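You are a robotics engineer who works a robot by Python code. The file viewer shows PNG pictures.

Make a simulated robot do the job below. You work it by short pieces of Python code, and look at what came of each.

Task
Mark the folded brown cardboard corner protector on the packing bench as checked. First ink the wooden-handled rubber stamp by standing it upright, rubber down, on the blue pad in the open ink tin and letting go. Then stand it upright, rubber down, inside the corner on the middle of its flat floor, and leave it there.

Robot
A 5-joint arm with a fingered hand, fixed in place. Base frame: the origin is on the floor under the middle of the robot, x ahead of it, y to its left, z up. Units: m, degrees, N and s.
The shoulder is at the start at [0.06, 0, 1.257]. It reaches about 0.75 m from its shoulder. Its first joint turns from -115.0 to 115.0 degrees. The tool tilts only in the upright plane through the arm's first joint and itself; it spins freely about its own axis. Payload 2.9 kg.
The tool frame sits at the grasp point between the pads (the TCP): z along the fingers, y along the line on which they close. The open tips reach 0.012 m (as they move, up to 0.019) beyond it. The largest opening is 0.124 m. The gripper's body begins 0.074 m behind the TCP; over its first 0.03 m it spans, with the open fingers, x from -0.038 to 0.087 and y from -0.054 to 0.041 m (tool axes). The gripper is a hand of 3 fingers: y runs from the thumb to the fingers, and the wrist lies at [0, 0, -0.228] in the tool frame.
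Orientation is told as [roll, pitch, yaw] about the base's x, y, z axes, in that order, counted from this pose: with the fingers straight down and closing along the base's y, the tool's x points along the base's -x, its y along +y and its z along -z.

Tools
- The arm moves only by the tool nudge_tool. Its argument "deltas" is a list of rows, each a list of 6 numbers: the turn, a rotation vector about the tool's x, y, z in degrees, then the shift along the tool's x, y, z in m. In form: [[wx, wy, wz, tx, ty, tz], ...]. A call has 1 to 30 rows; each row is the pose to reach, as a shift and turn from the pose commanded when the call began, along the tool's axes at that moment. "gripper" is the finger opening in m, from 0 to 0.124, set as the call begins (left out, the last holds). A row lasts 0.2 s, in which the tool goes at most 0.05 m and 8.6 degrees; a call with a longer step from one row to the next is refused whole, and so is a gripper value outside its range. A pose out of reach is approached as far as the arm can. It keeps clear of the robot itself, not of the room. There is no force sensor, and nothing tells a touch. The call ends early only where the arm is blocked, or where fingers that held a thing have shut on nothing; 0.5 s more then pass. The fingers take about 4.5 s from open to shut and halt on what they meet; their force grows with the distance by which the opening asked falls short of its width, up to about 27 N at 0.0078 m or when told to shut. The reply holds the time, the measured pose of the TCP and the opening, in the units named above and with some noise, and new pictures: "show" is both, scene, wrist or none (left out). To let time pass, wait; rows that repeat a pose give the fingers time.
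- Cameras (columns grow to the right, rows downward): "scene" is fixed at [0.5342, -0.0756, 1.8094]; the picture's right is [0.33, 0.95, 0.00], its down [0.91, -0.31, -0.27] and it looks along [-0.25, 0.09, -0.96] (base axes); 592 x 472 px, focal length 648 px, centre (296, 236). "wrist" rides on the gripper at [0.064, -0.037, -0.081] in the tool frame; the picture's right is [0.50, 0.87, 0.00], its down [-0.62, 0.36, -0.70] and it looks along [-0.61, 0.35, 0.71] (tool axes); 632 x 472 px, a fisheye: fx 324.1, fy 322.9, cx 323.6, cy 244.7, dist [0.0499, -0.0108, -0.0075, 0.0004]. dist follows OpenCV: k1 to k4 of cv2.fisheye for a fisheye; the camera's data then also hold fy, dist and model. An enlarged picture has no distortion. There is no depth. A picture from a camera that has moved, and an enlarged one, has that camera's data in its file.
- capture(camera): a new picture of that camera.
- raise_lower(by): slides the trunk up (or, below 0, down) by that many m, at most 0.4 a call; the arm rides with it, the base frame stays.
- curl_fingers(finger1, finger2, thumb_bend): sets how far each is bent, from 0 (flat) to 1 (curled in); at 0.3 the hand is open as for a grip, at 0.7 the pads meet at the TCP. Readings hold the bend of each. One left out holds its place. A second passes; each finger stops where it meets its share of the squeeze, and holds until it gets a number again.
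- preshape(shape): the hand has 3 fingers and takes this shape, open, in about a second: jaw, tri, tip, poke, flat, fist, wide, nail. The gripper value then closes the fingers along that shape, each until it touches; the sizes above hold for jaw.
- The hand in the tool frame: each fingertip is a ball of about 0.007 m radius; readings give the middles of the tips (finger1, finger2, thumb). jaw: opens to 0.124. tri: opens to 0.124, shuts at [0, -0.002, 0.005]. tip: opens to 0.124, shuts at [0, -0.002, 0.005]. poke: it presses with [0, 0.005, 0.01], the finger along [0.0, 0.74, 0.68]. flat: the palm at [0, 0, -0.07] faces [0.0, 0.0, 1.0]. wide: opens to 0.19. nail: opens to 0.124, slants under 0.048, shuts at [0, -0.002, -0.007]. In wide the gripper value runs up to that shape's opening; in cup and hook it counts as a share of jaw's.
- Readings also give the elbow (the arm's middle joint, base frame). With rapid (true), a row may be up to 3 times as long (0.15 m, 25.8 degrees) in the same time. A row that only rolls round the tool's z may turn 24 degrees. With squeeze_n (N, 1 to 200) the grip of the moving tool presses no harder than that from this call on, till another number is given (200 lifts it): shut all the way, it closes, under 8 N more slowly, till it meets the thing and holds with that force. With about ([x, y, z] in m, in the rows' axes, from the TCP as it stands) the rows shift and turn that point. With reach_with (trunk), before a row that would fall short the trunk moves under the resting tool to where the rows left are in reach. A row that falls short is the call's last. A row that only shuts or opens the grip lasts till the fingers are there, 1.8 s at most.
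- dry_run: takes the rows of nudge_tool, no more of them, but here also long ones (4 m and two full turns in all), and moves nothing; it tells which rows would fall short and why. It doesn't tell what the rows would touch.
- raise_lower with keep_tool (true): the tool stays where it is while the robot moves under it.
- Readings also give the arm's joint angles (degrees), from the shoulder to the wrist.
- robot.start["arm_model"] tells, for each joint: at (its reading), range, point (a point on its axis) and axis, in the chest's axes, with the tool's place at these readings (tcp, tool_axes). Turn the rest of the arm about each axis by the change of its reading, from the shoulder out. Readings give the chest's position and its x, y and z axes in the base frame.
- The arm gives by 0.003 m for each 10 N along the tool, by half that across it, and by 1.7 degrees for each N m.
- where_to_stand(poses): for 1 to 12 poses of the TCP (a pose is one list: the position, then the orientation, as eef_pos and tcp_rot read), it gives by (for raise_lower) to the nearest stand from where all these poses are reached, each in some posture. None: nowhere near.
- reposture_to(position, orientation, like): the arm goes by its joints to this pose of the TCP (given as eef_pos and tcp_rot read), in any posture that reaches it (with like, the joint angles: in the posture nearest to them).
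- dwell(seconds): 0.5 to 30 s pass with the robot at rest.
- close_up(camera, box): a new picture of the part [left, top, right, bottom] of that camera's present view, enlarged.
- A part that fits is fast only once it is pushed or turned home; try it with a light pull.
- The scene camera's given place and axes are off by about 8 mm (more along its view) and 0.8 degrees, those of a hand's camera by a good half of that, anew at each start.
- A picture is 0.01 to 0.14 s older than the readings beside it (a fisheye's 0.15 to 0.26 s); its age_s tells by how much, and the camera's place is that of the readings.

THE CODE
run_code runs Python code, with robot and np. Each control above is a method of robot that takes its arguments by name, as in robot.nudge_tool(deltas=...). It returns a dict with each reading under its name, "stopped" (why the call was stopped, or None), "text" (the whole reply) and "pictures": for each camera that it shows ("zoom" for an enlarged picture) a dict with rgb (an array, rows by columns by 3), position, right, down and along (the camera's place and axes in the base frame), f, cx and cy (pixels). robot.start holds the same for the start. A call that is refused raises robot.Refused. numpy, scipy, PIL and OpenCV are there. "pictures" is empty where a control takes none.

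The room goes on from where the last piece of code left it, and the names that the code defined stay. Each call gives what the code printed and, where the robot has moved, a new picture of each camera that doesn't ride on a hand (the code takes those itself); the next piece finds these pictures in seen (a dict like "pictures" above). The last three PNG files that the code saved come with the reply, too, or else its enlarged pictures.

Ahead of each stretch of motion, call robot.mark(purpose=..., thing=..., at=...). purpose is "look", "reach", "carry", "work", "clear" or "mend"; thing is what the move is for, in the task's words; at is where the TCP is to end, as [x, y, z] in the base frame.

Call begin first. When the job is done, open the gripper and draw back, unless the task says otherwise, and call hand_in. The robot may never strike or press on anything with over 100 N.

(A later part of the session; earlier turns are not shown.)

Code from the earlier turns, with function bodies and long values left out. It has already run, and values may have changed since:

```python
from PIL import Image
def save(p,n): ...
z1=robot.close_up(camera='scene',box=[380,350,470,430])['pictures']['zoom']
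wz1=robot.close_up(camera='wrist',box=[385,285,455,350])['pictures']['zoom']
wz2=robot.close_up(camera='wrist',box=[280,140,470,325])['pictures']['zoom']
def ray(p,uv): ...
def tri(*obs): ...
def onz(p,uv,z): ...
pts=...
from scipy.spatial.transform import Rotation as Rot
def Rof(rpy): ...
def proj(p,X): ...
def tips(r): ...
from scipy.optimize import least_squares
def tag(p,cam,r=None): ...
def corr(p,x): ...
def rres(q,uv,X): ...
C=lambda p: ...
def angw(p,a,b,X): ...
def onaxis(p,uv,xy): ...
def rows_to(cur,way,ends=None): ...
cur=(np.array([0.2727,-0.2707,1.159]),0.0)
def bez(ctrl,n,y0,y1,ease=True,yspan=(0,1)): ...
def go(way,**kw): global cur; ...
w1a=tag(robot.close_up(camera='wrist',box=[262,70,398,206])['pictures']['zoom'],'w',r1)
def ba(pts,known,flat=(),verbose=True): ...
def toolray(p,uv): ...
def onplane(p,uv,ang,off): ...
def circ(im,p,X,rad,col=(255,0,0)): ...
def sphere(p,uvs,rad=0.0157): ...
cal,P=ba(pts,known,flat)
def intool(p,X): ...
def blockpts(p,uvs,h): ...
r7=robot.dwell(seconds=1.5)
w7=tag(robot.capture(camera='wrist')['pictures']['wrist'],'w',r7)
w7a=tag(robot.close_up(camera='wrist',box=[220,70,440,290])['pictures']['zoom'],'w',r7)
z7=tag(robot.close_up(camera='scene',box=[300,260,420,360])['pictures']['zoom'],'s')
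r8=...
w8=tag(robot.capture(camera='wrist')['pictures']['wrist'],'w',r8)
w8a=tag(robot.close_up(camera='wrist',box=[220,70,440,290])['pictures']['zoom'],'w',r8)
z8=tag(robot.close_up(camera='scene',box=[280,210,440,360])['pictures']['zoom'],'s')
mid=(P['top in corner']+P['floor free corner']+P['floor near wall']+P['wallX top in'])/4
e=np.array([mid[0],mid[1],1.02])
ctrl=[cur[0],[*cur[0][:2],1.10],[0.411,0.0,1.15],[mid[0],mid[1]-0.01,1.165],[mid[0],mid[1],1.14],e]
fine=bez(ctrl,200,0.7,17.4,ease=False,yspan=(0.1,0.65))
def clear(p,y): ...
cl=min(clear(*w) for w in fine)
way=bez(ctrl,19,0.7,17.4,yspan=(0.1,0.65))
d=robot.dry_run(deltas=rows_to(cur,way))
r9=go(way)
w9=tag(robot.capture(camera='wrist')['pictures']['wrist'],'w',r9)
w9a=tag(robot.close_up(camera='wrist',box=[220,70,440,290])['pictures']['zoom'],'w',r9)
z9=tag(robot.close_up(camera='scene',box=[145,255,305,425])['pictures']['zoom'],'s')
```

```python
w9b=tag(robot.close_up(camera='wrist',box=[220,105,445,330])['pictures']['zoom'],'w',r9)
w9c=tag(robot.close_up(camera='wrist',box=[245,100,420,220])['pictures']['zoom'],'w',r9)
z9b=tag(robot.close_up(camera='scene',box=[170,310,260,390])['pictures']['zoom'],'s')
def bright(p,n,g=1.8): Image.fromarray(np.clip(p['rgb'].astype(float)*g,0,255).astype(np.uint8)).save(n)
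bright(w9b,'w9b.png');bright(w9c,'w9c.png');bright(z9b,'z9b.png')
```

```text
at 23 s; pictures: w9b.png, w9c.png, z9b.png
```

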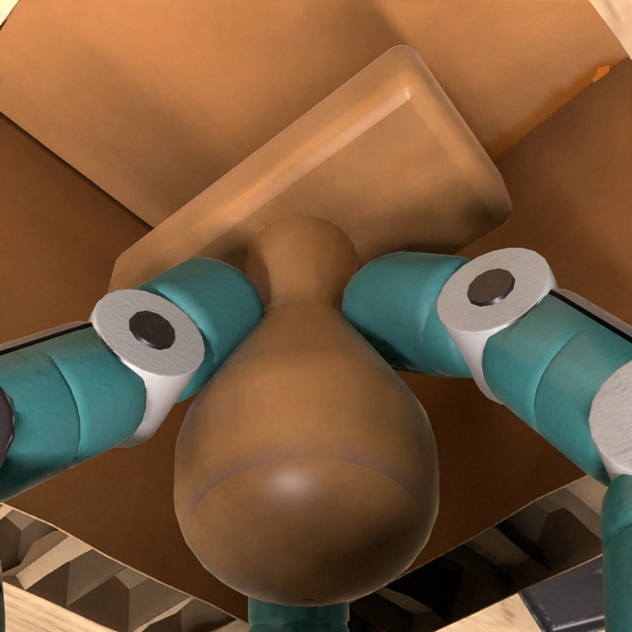

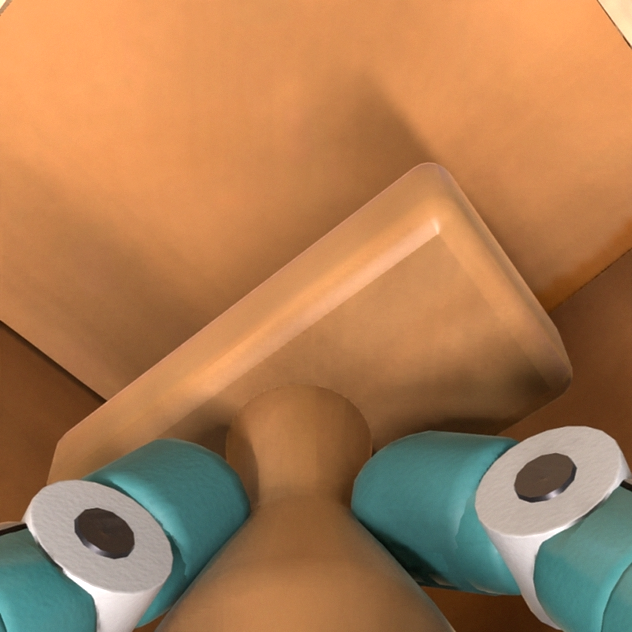

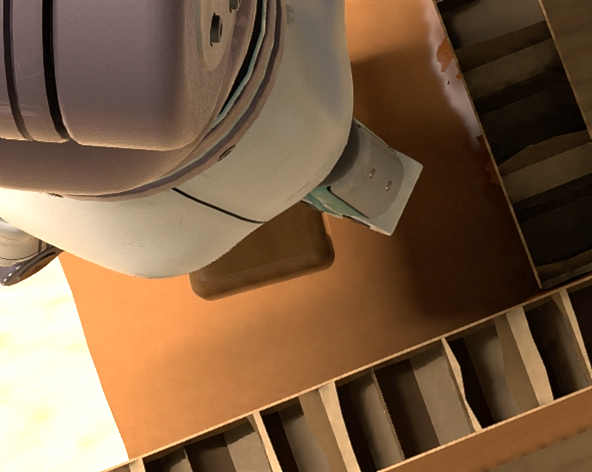

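```python
ts=np.linspace(-0.06,0.06,481)
def sil(p,uvs,pose,shape,part):
    t=pose[:3];M=Rot.from_euler('xyz',pose[3:6]).as_matrix();L,W,z0,z1_,rr,hb,rb=shape;out=[]
    q=C(p)
    for uv in uvs:
        o,d=ray(q,uv);o=M.T@(o-t);d=M.T@d
        if part=='ball': out.append(np.linalg.norm(np.cross(np.array([0,0,hb])-o,d))-rb)
        else:
            c=np.array([0,0,(z0+z1_)/2]);X=o+np.outer((c-o)@d+ts,d)
            Q=np.abs(X-c)-(np.array([L/2,W/2,(z1_-z0)/2])-rr)
            out.append((np.linalg.norm(np.maximum(Q,0),axis=1)+np.minimum(Q.max(1),0)-rr).min())
    return np.array(out)
G=[
 [(wz1,'ball',[(262,425),(403,445),(338,501),(285,482),(385,484)]),(wz1,'box',[(149,257),(155,284),(185,312),(212,333),(250,319),(370,277),(415,259),(426,243),(418,215),(200,226),(330,174)])],
 [(w1a,'ball',[(181,475),(445,475),(313,614),(220,575),(407,574)]),(w1a,'box',[(396,51),(106,346),(99,378),(106,393),(175,452),(533,228),(524,248),(420,338),(470,131),(245,200)])],
 [(z1,'ball',[(231,250),(382,250),(306,175),(306,326)]),(z1,'box',[(193,150),(195,370),(220,118),(310,121),(330,150),(334,370),(220,399),(310,402)])],
 [(w7a,'ball',[(188,500),(416,500),(302,609),(222,576),(383,576)]),(w7a,'box',[(370,119),(484,257),(135,368),(143,335),(140,381),(200,425),(410,323),(250,230)])],
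 [(w9b,'ball',[(174,480),(439,480),(307,606),(213,568),(402,570)]),(w9c,'box',[(428,162),(410,170),(60,440),(235,305),(48,478),(573,373),(562,398),(510,426),(500,245)])],
]
def f(x):
    sh=x[:7];r=[(sh-[0.061,0.028,0.004,0.018,0.003,0.0595,0.0157])/[.002,.002,.001,.002,.001,.001,.0003]]
    tb=np.array([x[7],x[8],0.8992,0,0,x[9]]);pd=np.array([*x[10:13],0,0,x[13]]);now=x[14:20]
    for i,(g,po) in enumerate(zip(G,[tb,tb,tb,pd,now])):
        po=po.copy()
        if i<3: po[:3]+=x[20+3*i:23+3*i]
        for p,part,uvs in g: r.append(sil(p,uvs,po,sh,part)/0.0003)
    po=now.copy();po[:3]+=x[29:32]
    r.append(sil(z9b,[(190,280),(196,294),(210,300),(265,286),(320,271),(335,258),(328,225)],po,sh,'box')/0.0003)
    r.append(x[20:]/0.0007)
    return np.concatenate(r)
x0=np.r_[0.061,0.028,0.004,0.018,0.003,0.0595,0.0157,0.554,0.099,np.radians(-21),0.416,0.052,0.9115,np.radians(-15),0.398,-0.144,0.976,0,0,0,np.zeros(12)]
o=least_squares(f,x0,x_scale=0.001,loss='soft_l1');x=o.x;shape=x[:7]
print(o.cost,'shape',shape,'table',x[7:9],np.degrees(x[9]),'pad',x[10:13],np.degrees(x[13]),'now',x[14:17],np.degrees(x[17:20]),x[20:])
now=x[14:20]
print('base rel TCP',now[:3]-w9['T'],' on pad rel TCP',x[10:13]-w7['T'])
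for n,uv in (('floor near wall',(447,123)),('wallY top in near',(517,228)),('wallX top in',(137,239))): print(n,proj(C(w9),P[n]),uv,tri(*[(C(p),u) for p,u in pts[n]],(C(w9),uv)))
print(tri((C(wz2),(86,287)),(C(w9),(206,131))), onz(C(wz2),(285,362),0.922))
```

```text
11.470607917162916 shape [0.0617 0.0299 0.0036 0.0175 0.0031 0.0609 0.0158] table [0.5538 0.0982] -21.3544860986842 pad [0.4166 0.0513 0.9125] -14.573753994150476 now [ 0.3962 -0.1439  0.9769] [ 1.2292 -0.7549 -4.1208] [-0.0002 -0.     -0.0005  0.0006 -0.0003  0.0004 -0.0003  0.0004  0.0002
 -0.0008 -0.0004  0.0001]
base rel TCP [-0.0013  0.0014 -0.0445]  on pad rel TCP [ 0.0008  0.0004 -0.0609]
floor near wall [446.8477 121.6811] (447, 123) (array([ 0.3402, -0.098 ,  0.9236]), [np.float64(0.0005938047369759402), np.float64(0.0006238561858385751), np.float64(0.0002708603307878858)])
wallY top in near [517.592  227.5276] (517, 228) (array([ 0.3407, -0.0961,  1.0176]), [np.float64(0.00046712019396431365), np.float64(0.00028152219583116013), np.float64(0.0002249255589668634)])
wallX top in [136.6522 241.1325] (137, 239) (array([ 0.4554, -0.1932,  1.0173]), [np.float64(0.00017501283574950142), np.float64(0.0007351152384970454), np.float64(0.0007039663091987353)])
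(array([ 0.4521, -0.1926,  0.9223]), [np.float64(0.0005115013104853777), np.float64(0.0005115013104853711)]) [ 0.4477 -0.0935  0.922 ]
at 23 s; pictures: none, as the robot has not moved
```

```python
e=np.array([0.3978,-0.1460,0.9648])
robot.mark(purpose='carry',thing='inked rubber stamp, onto the middle of the corner protector floor',at=[float(v) for v in e])
r10=go(bez([cur[0],e],7,17.4,17.4))
w10=tag(robot.capture(camera='wrist')['pictures']['wrist'],'w',r10)
w10b=tag(robot.close_up(camera='wrist',box=[220,105,445,330])['pictures']['zoom'],'w',r10)
w10c=tag(robot.close_up(camera='wrist',box=[245,100,420,220])['pictures']['zoom'],'w',r10)
z10b=tag(robot.close_up(camera='scene',box=[170,310,260,390])['pictures']['zoom'],'s')
bright(w10b,'w10b.png');bright(w10c,'w10c.png');bright(z10b,'z10b.png')
```

```text
clock: 24.7
eef_pos: [0.397, -0.1455, 0.9644]
tcp_rot: [0.1, 0.0, 17.4]
grip_width: 0.0204
shape: jaw
bend: [0.66, 0.68, 0.64]
fingertips: [[0.0127, 0.0066, 0.0018], [-0.01, 0.0061, 0.003], [-0.0002, -0.0128, 0.0036]]
joint angles: [23.3, 55.5, 0.0, 105.1, 0.0, 19.4, -130.7]
elbow: [0.3006, -0.1049, 1.3939]
joints allow a turn about the tool's z of: [300.0, -40.0]
trunk travel left (down, up): [-0.798, 0.192]
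chest position: [-0.0005, 0.0021, 1.2562]
chest axes: [[1.0, 0.0, -0.0009], [0.0, 1.0, -0.0004], [0.0009, 0.0004, 1.0]]
stopped None cmd (array([ 0.3978, -0.146 ,  0.9648]), np.float64(17.4))
at 25 s; pictures: scene, w10b.png, w10c.png, z10b.png
```

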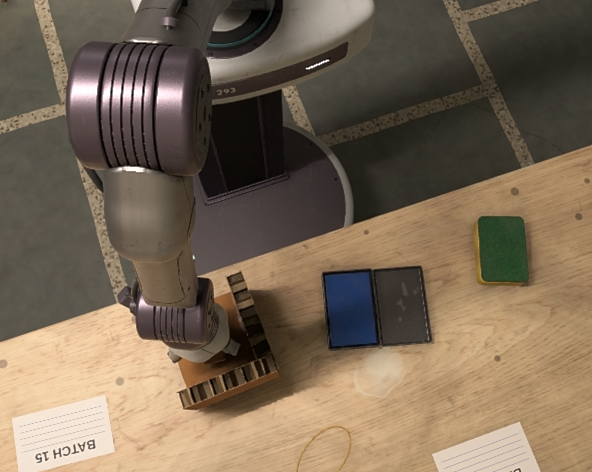

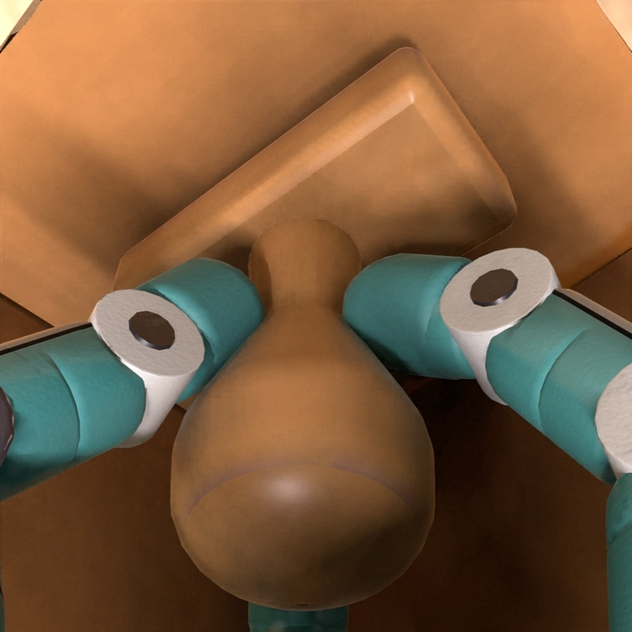

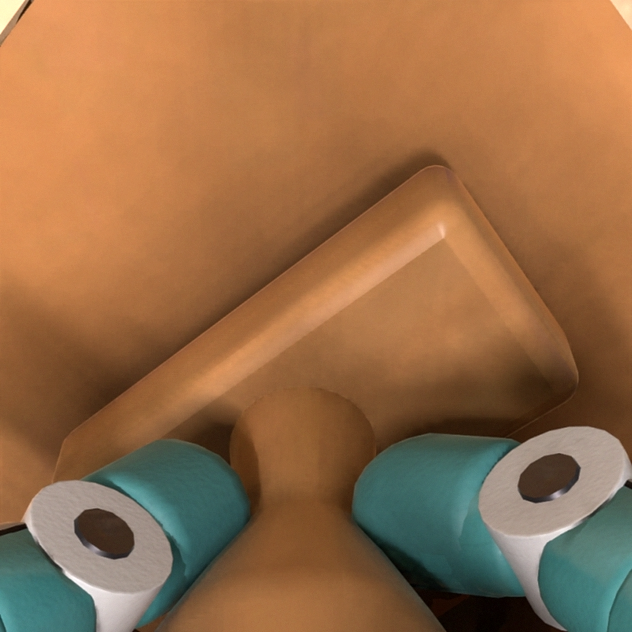

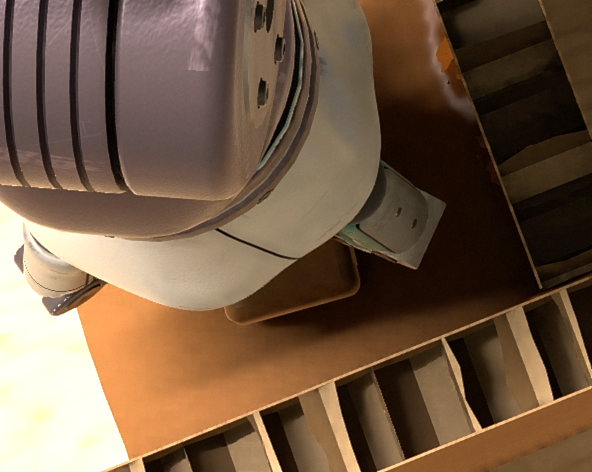

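```python
def fitpose(g,p0):
    o=least_squares(lambda po: np.concatenate([sil(p,u,po,shape,part)/0.0003 for p,part,u in g]),p0,x_scale=0.001,loss='soft_l1')
    print('stamp',o.x[:3],np.degrees(o.x[3:]),o.cost);return o.x
po=fitpose([(w10b,'ball',[(170,483),(436,483),(303,610),(209,571),(398,573)]),(w10c,'box',[(437,165),(418,173),(64,440),(240,308),(53,480),(579,377),(569,402),(516,430),(507,248)])],np.r_[0.396,-0.144,0.922,0,0,-0.07])
assert abs(po[2]-0.9222)<0.003
robot.mark(purpose='clear',thing='rubber stamp, left standing in the corner protector',at=[0.34,-0.21,1.15])
r11=robot.nudge_tool(deltas=[[0,0,0,0,0,0]],gripper=0.05);print(r11['text'])
w11=tag(robot.capture(camera='wrist')['pictures']['wrist'],'w',r11)
z11=tag(robot.close_up(camera='scene',box=[170,310,260,390])['pictures']['zoom'],'s')
bright(w11,'w11.png',1.4);bright(z11,'z11.png')
```

```text
stamp [ 0.3972 -0.145   0.9233] [ 1.4335  0.6771 -4.1572] 0.8044263491209609
clock: 25.9
eef_pos: [0.397, -0.1455, 0.9647]
tcp_rot: [0.1, 0.0, 17.4]
grip_width: 0.0501
shape: jaw
bend: [0.54, 0.55, 0.54]
fingertips: [[0.0271, 0.0152, 0.0036], [-0.0261, 0.0151, 0.0043], [-0.0004, -0.0316, 0.0048]]
joint angles: [23.4, 55.4, 0.0, 105.1, 0.0, 19.4, -130.7]
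elbow: [0.3006, -0.1049, 1.3939]
joints allow a turn about the tool's z of: [300.0, -40.0]
trunk travel left (down, up): [-0.798, 0.192]
chest position: [-0.0006, 0.0021, 1.2562]
chest axes: [[1.0, 0.0, -0.0008], [0.0, 1.0, -0.0004], [0.0008, 0.0004, 1.0]]
at 26 s; pictures: scene, w11.png, z11.png
```

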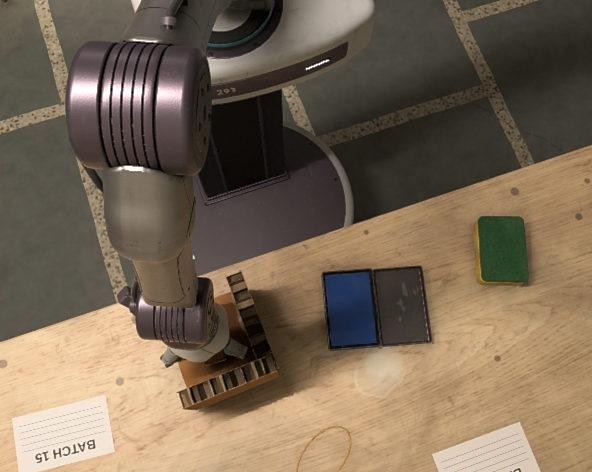

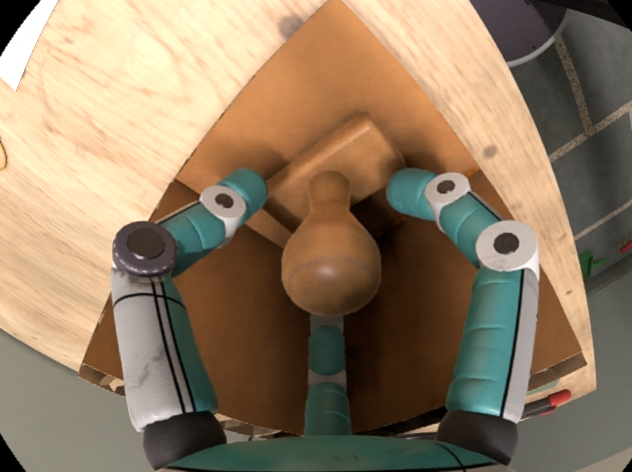

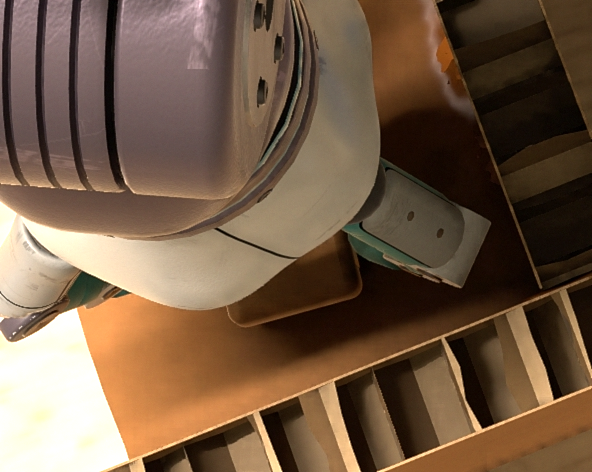

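```python
e=np.array([0.32,-0.22,1.15]);a=cur[0]
way=bez([a,a+[0,0,0.07],a+[0,0,0.11],a+[0,0,0.14],a+[0,0,0.16],e],13,17.4,17.4);print(np.array([w[0] for w in way]))
d=robot.dry_run(deltas=rows_to(cur,way));assert 'every row is in reach' in d['text']
robot.mark(purpose='clear',thing='rubber stamp, left standing in the corner protector',at=[float(v) for v in e])
r12=go(way)
w12=tag(robot.capture(camera='wrist')['pictures']['wrist'],'w',r12)
u,v=proj(C(w12),[0.40,-0.14,0.96])
w12a=tag(robot.close_up(camera='wrist',box=[int(u-110),int(v-110),int(u+110),int(v+110)])['pictures']['zoom'],'w',r12)
z12=tag(robot.close_up(camera='scene',box=[145,255,305,425])['pictures']['zoom'],'s')
bright(w12a,'w12a.png',1.4);save(z12,'z12.png')
```

```text
[[ 0.3978 -0.146   0.969 ]
 [ 0.3978 -0.146   0.9808]
 [ 0.3978 -0.146   0.9986]
 [ 0.3978 -0.146   1.0213]
 [ 0.3976 -0.1462  1.0474]
 [ 0.3964 -0.1473  1.0755]
 [ 0.3905 -0.1529  1.1029]
 [ 0.3762 -0.1665  1.1226]
 [ 0.3593 -0.1827  1.1341]
 [ 0.3437 -0.1975  1.1414]
 [ 0.3312 -0.2093  1.1462]
 [ 0.323  -0.2172  1.149 ]
 [ 0.32   -0.22    1.15  ]]
clock: 29.0
eef_pos: [0.3183, -0.2188, 1.1515]
tcp_rot: [0.0, 0.0, 17.4]
grip_width: 0.0503
shape: jaw
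bend: [0.54, 0.54, 0.54]
fingertips: [[0.027, 0.0162, 0.0043], [-0.0286, 0.016, 0.0045], [-0.0004, -0.0316, 0.0048]]
joint angles: [40.4, 24.5, 0.0, 108.6, 0.0, 46.8, -147.7]
elbow: [0.1726, -0.0966, 1.5114]
joints allow a turn about the tool's z of: [320.0, -20.0]
trunk travel left (down, up): [-0.798, 0.192]
chest position: [0.0008, -0.0004, 1.2579]
chest axes: [[1.0, 0.0, -0.0002], [0.0, 1.0, -0.0002], [0.0002, 0.0002, 1.0]]
stopped None cmd (array([ 0.32, -0.22,  1.15]), np.float64(17.4))
at 29 s; pictures: scene, w12a.png, z12.png
```

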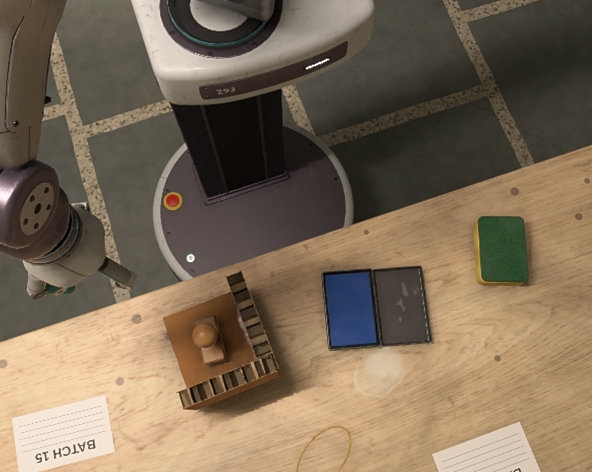

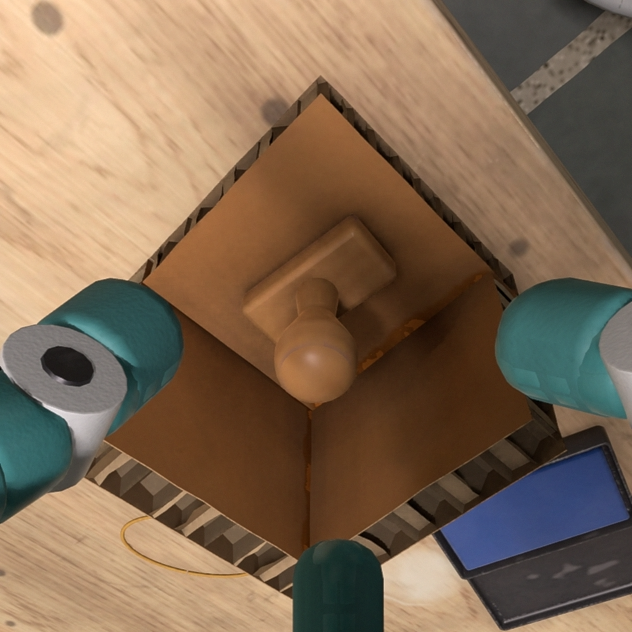

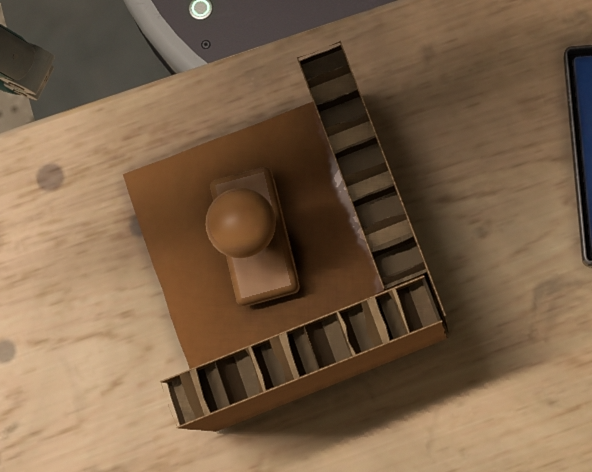

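```python
B,res=tri((C(z12),(241,223)),(C(w12a),(316,362)));print('knob',B,res)
F=np.array([[0.3442,-0.1979],[0.3402,-0.098],[0.4521,-0.1926],[0.4477,-0.0935]]).mean(0)
print('floor middle',F,'offset',B[:2]-F)
po=fitpose([(z12,'ball',[(206,223),(276,223),(241,188),(241,258)]),(z12,'box',[(213,190),(232,285),(240,173),(266,299),(276,185),(296,275)]),(w12a,'ball',[(275,362),(357,362),(316,404)]),(w12a,'box',[(352,216),(397,270),(243,306),(300,254),(262,333),(370,293)])],po)
```

```text
knob [ 0.3964 -0.1449  0.9828] [np.float64(0.00026872743590779366), np.float64(0.00026872743590770513)]
floor middle [ 0.3961 -0.1455] offset [0.0003 0.0006]
stamp [ 0.3957 -0.1448  0.921 ] [-0.0193  0.3658 -4.5856] 13.178094568380015
at 29 s; pictures: none, as the robot has not moved
```

Request:
hand_in()

```text
Handed in.
```

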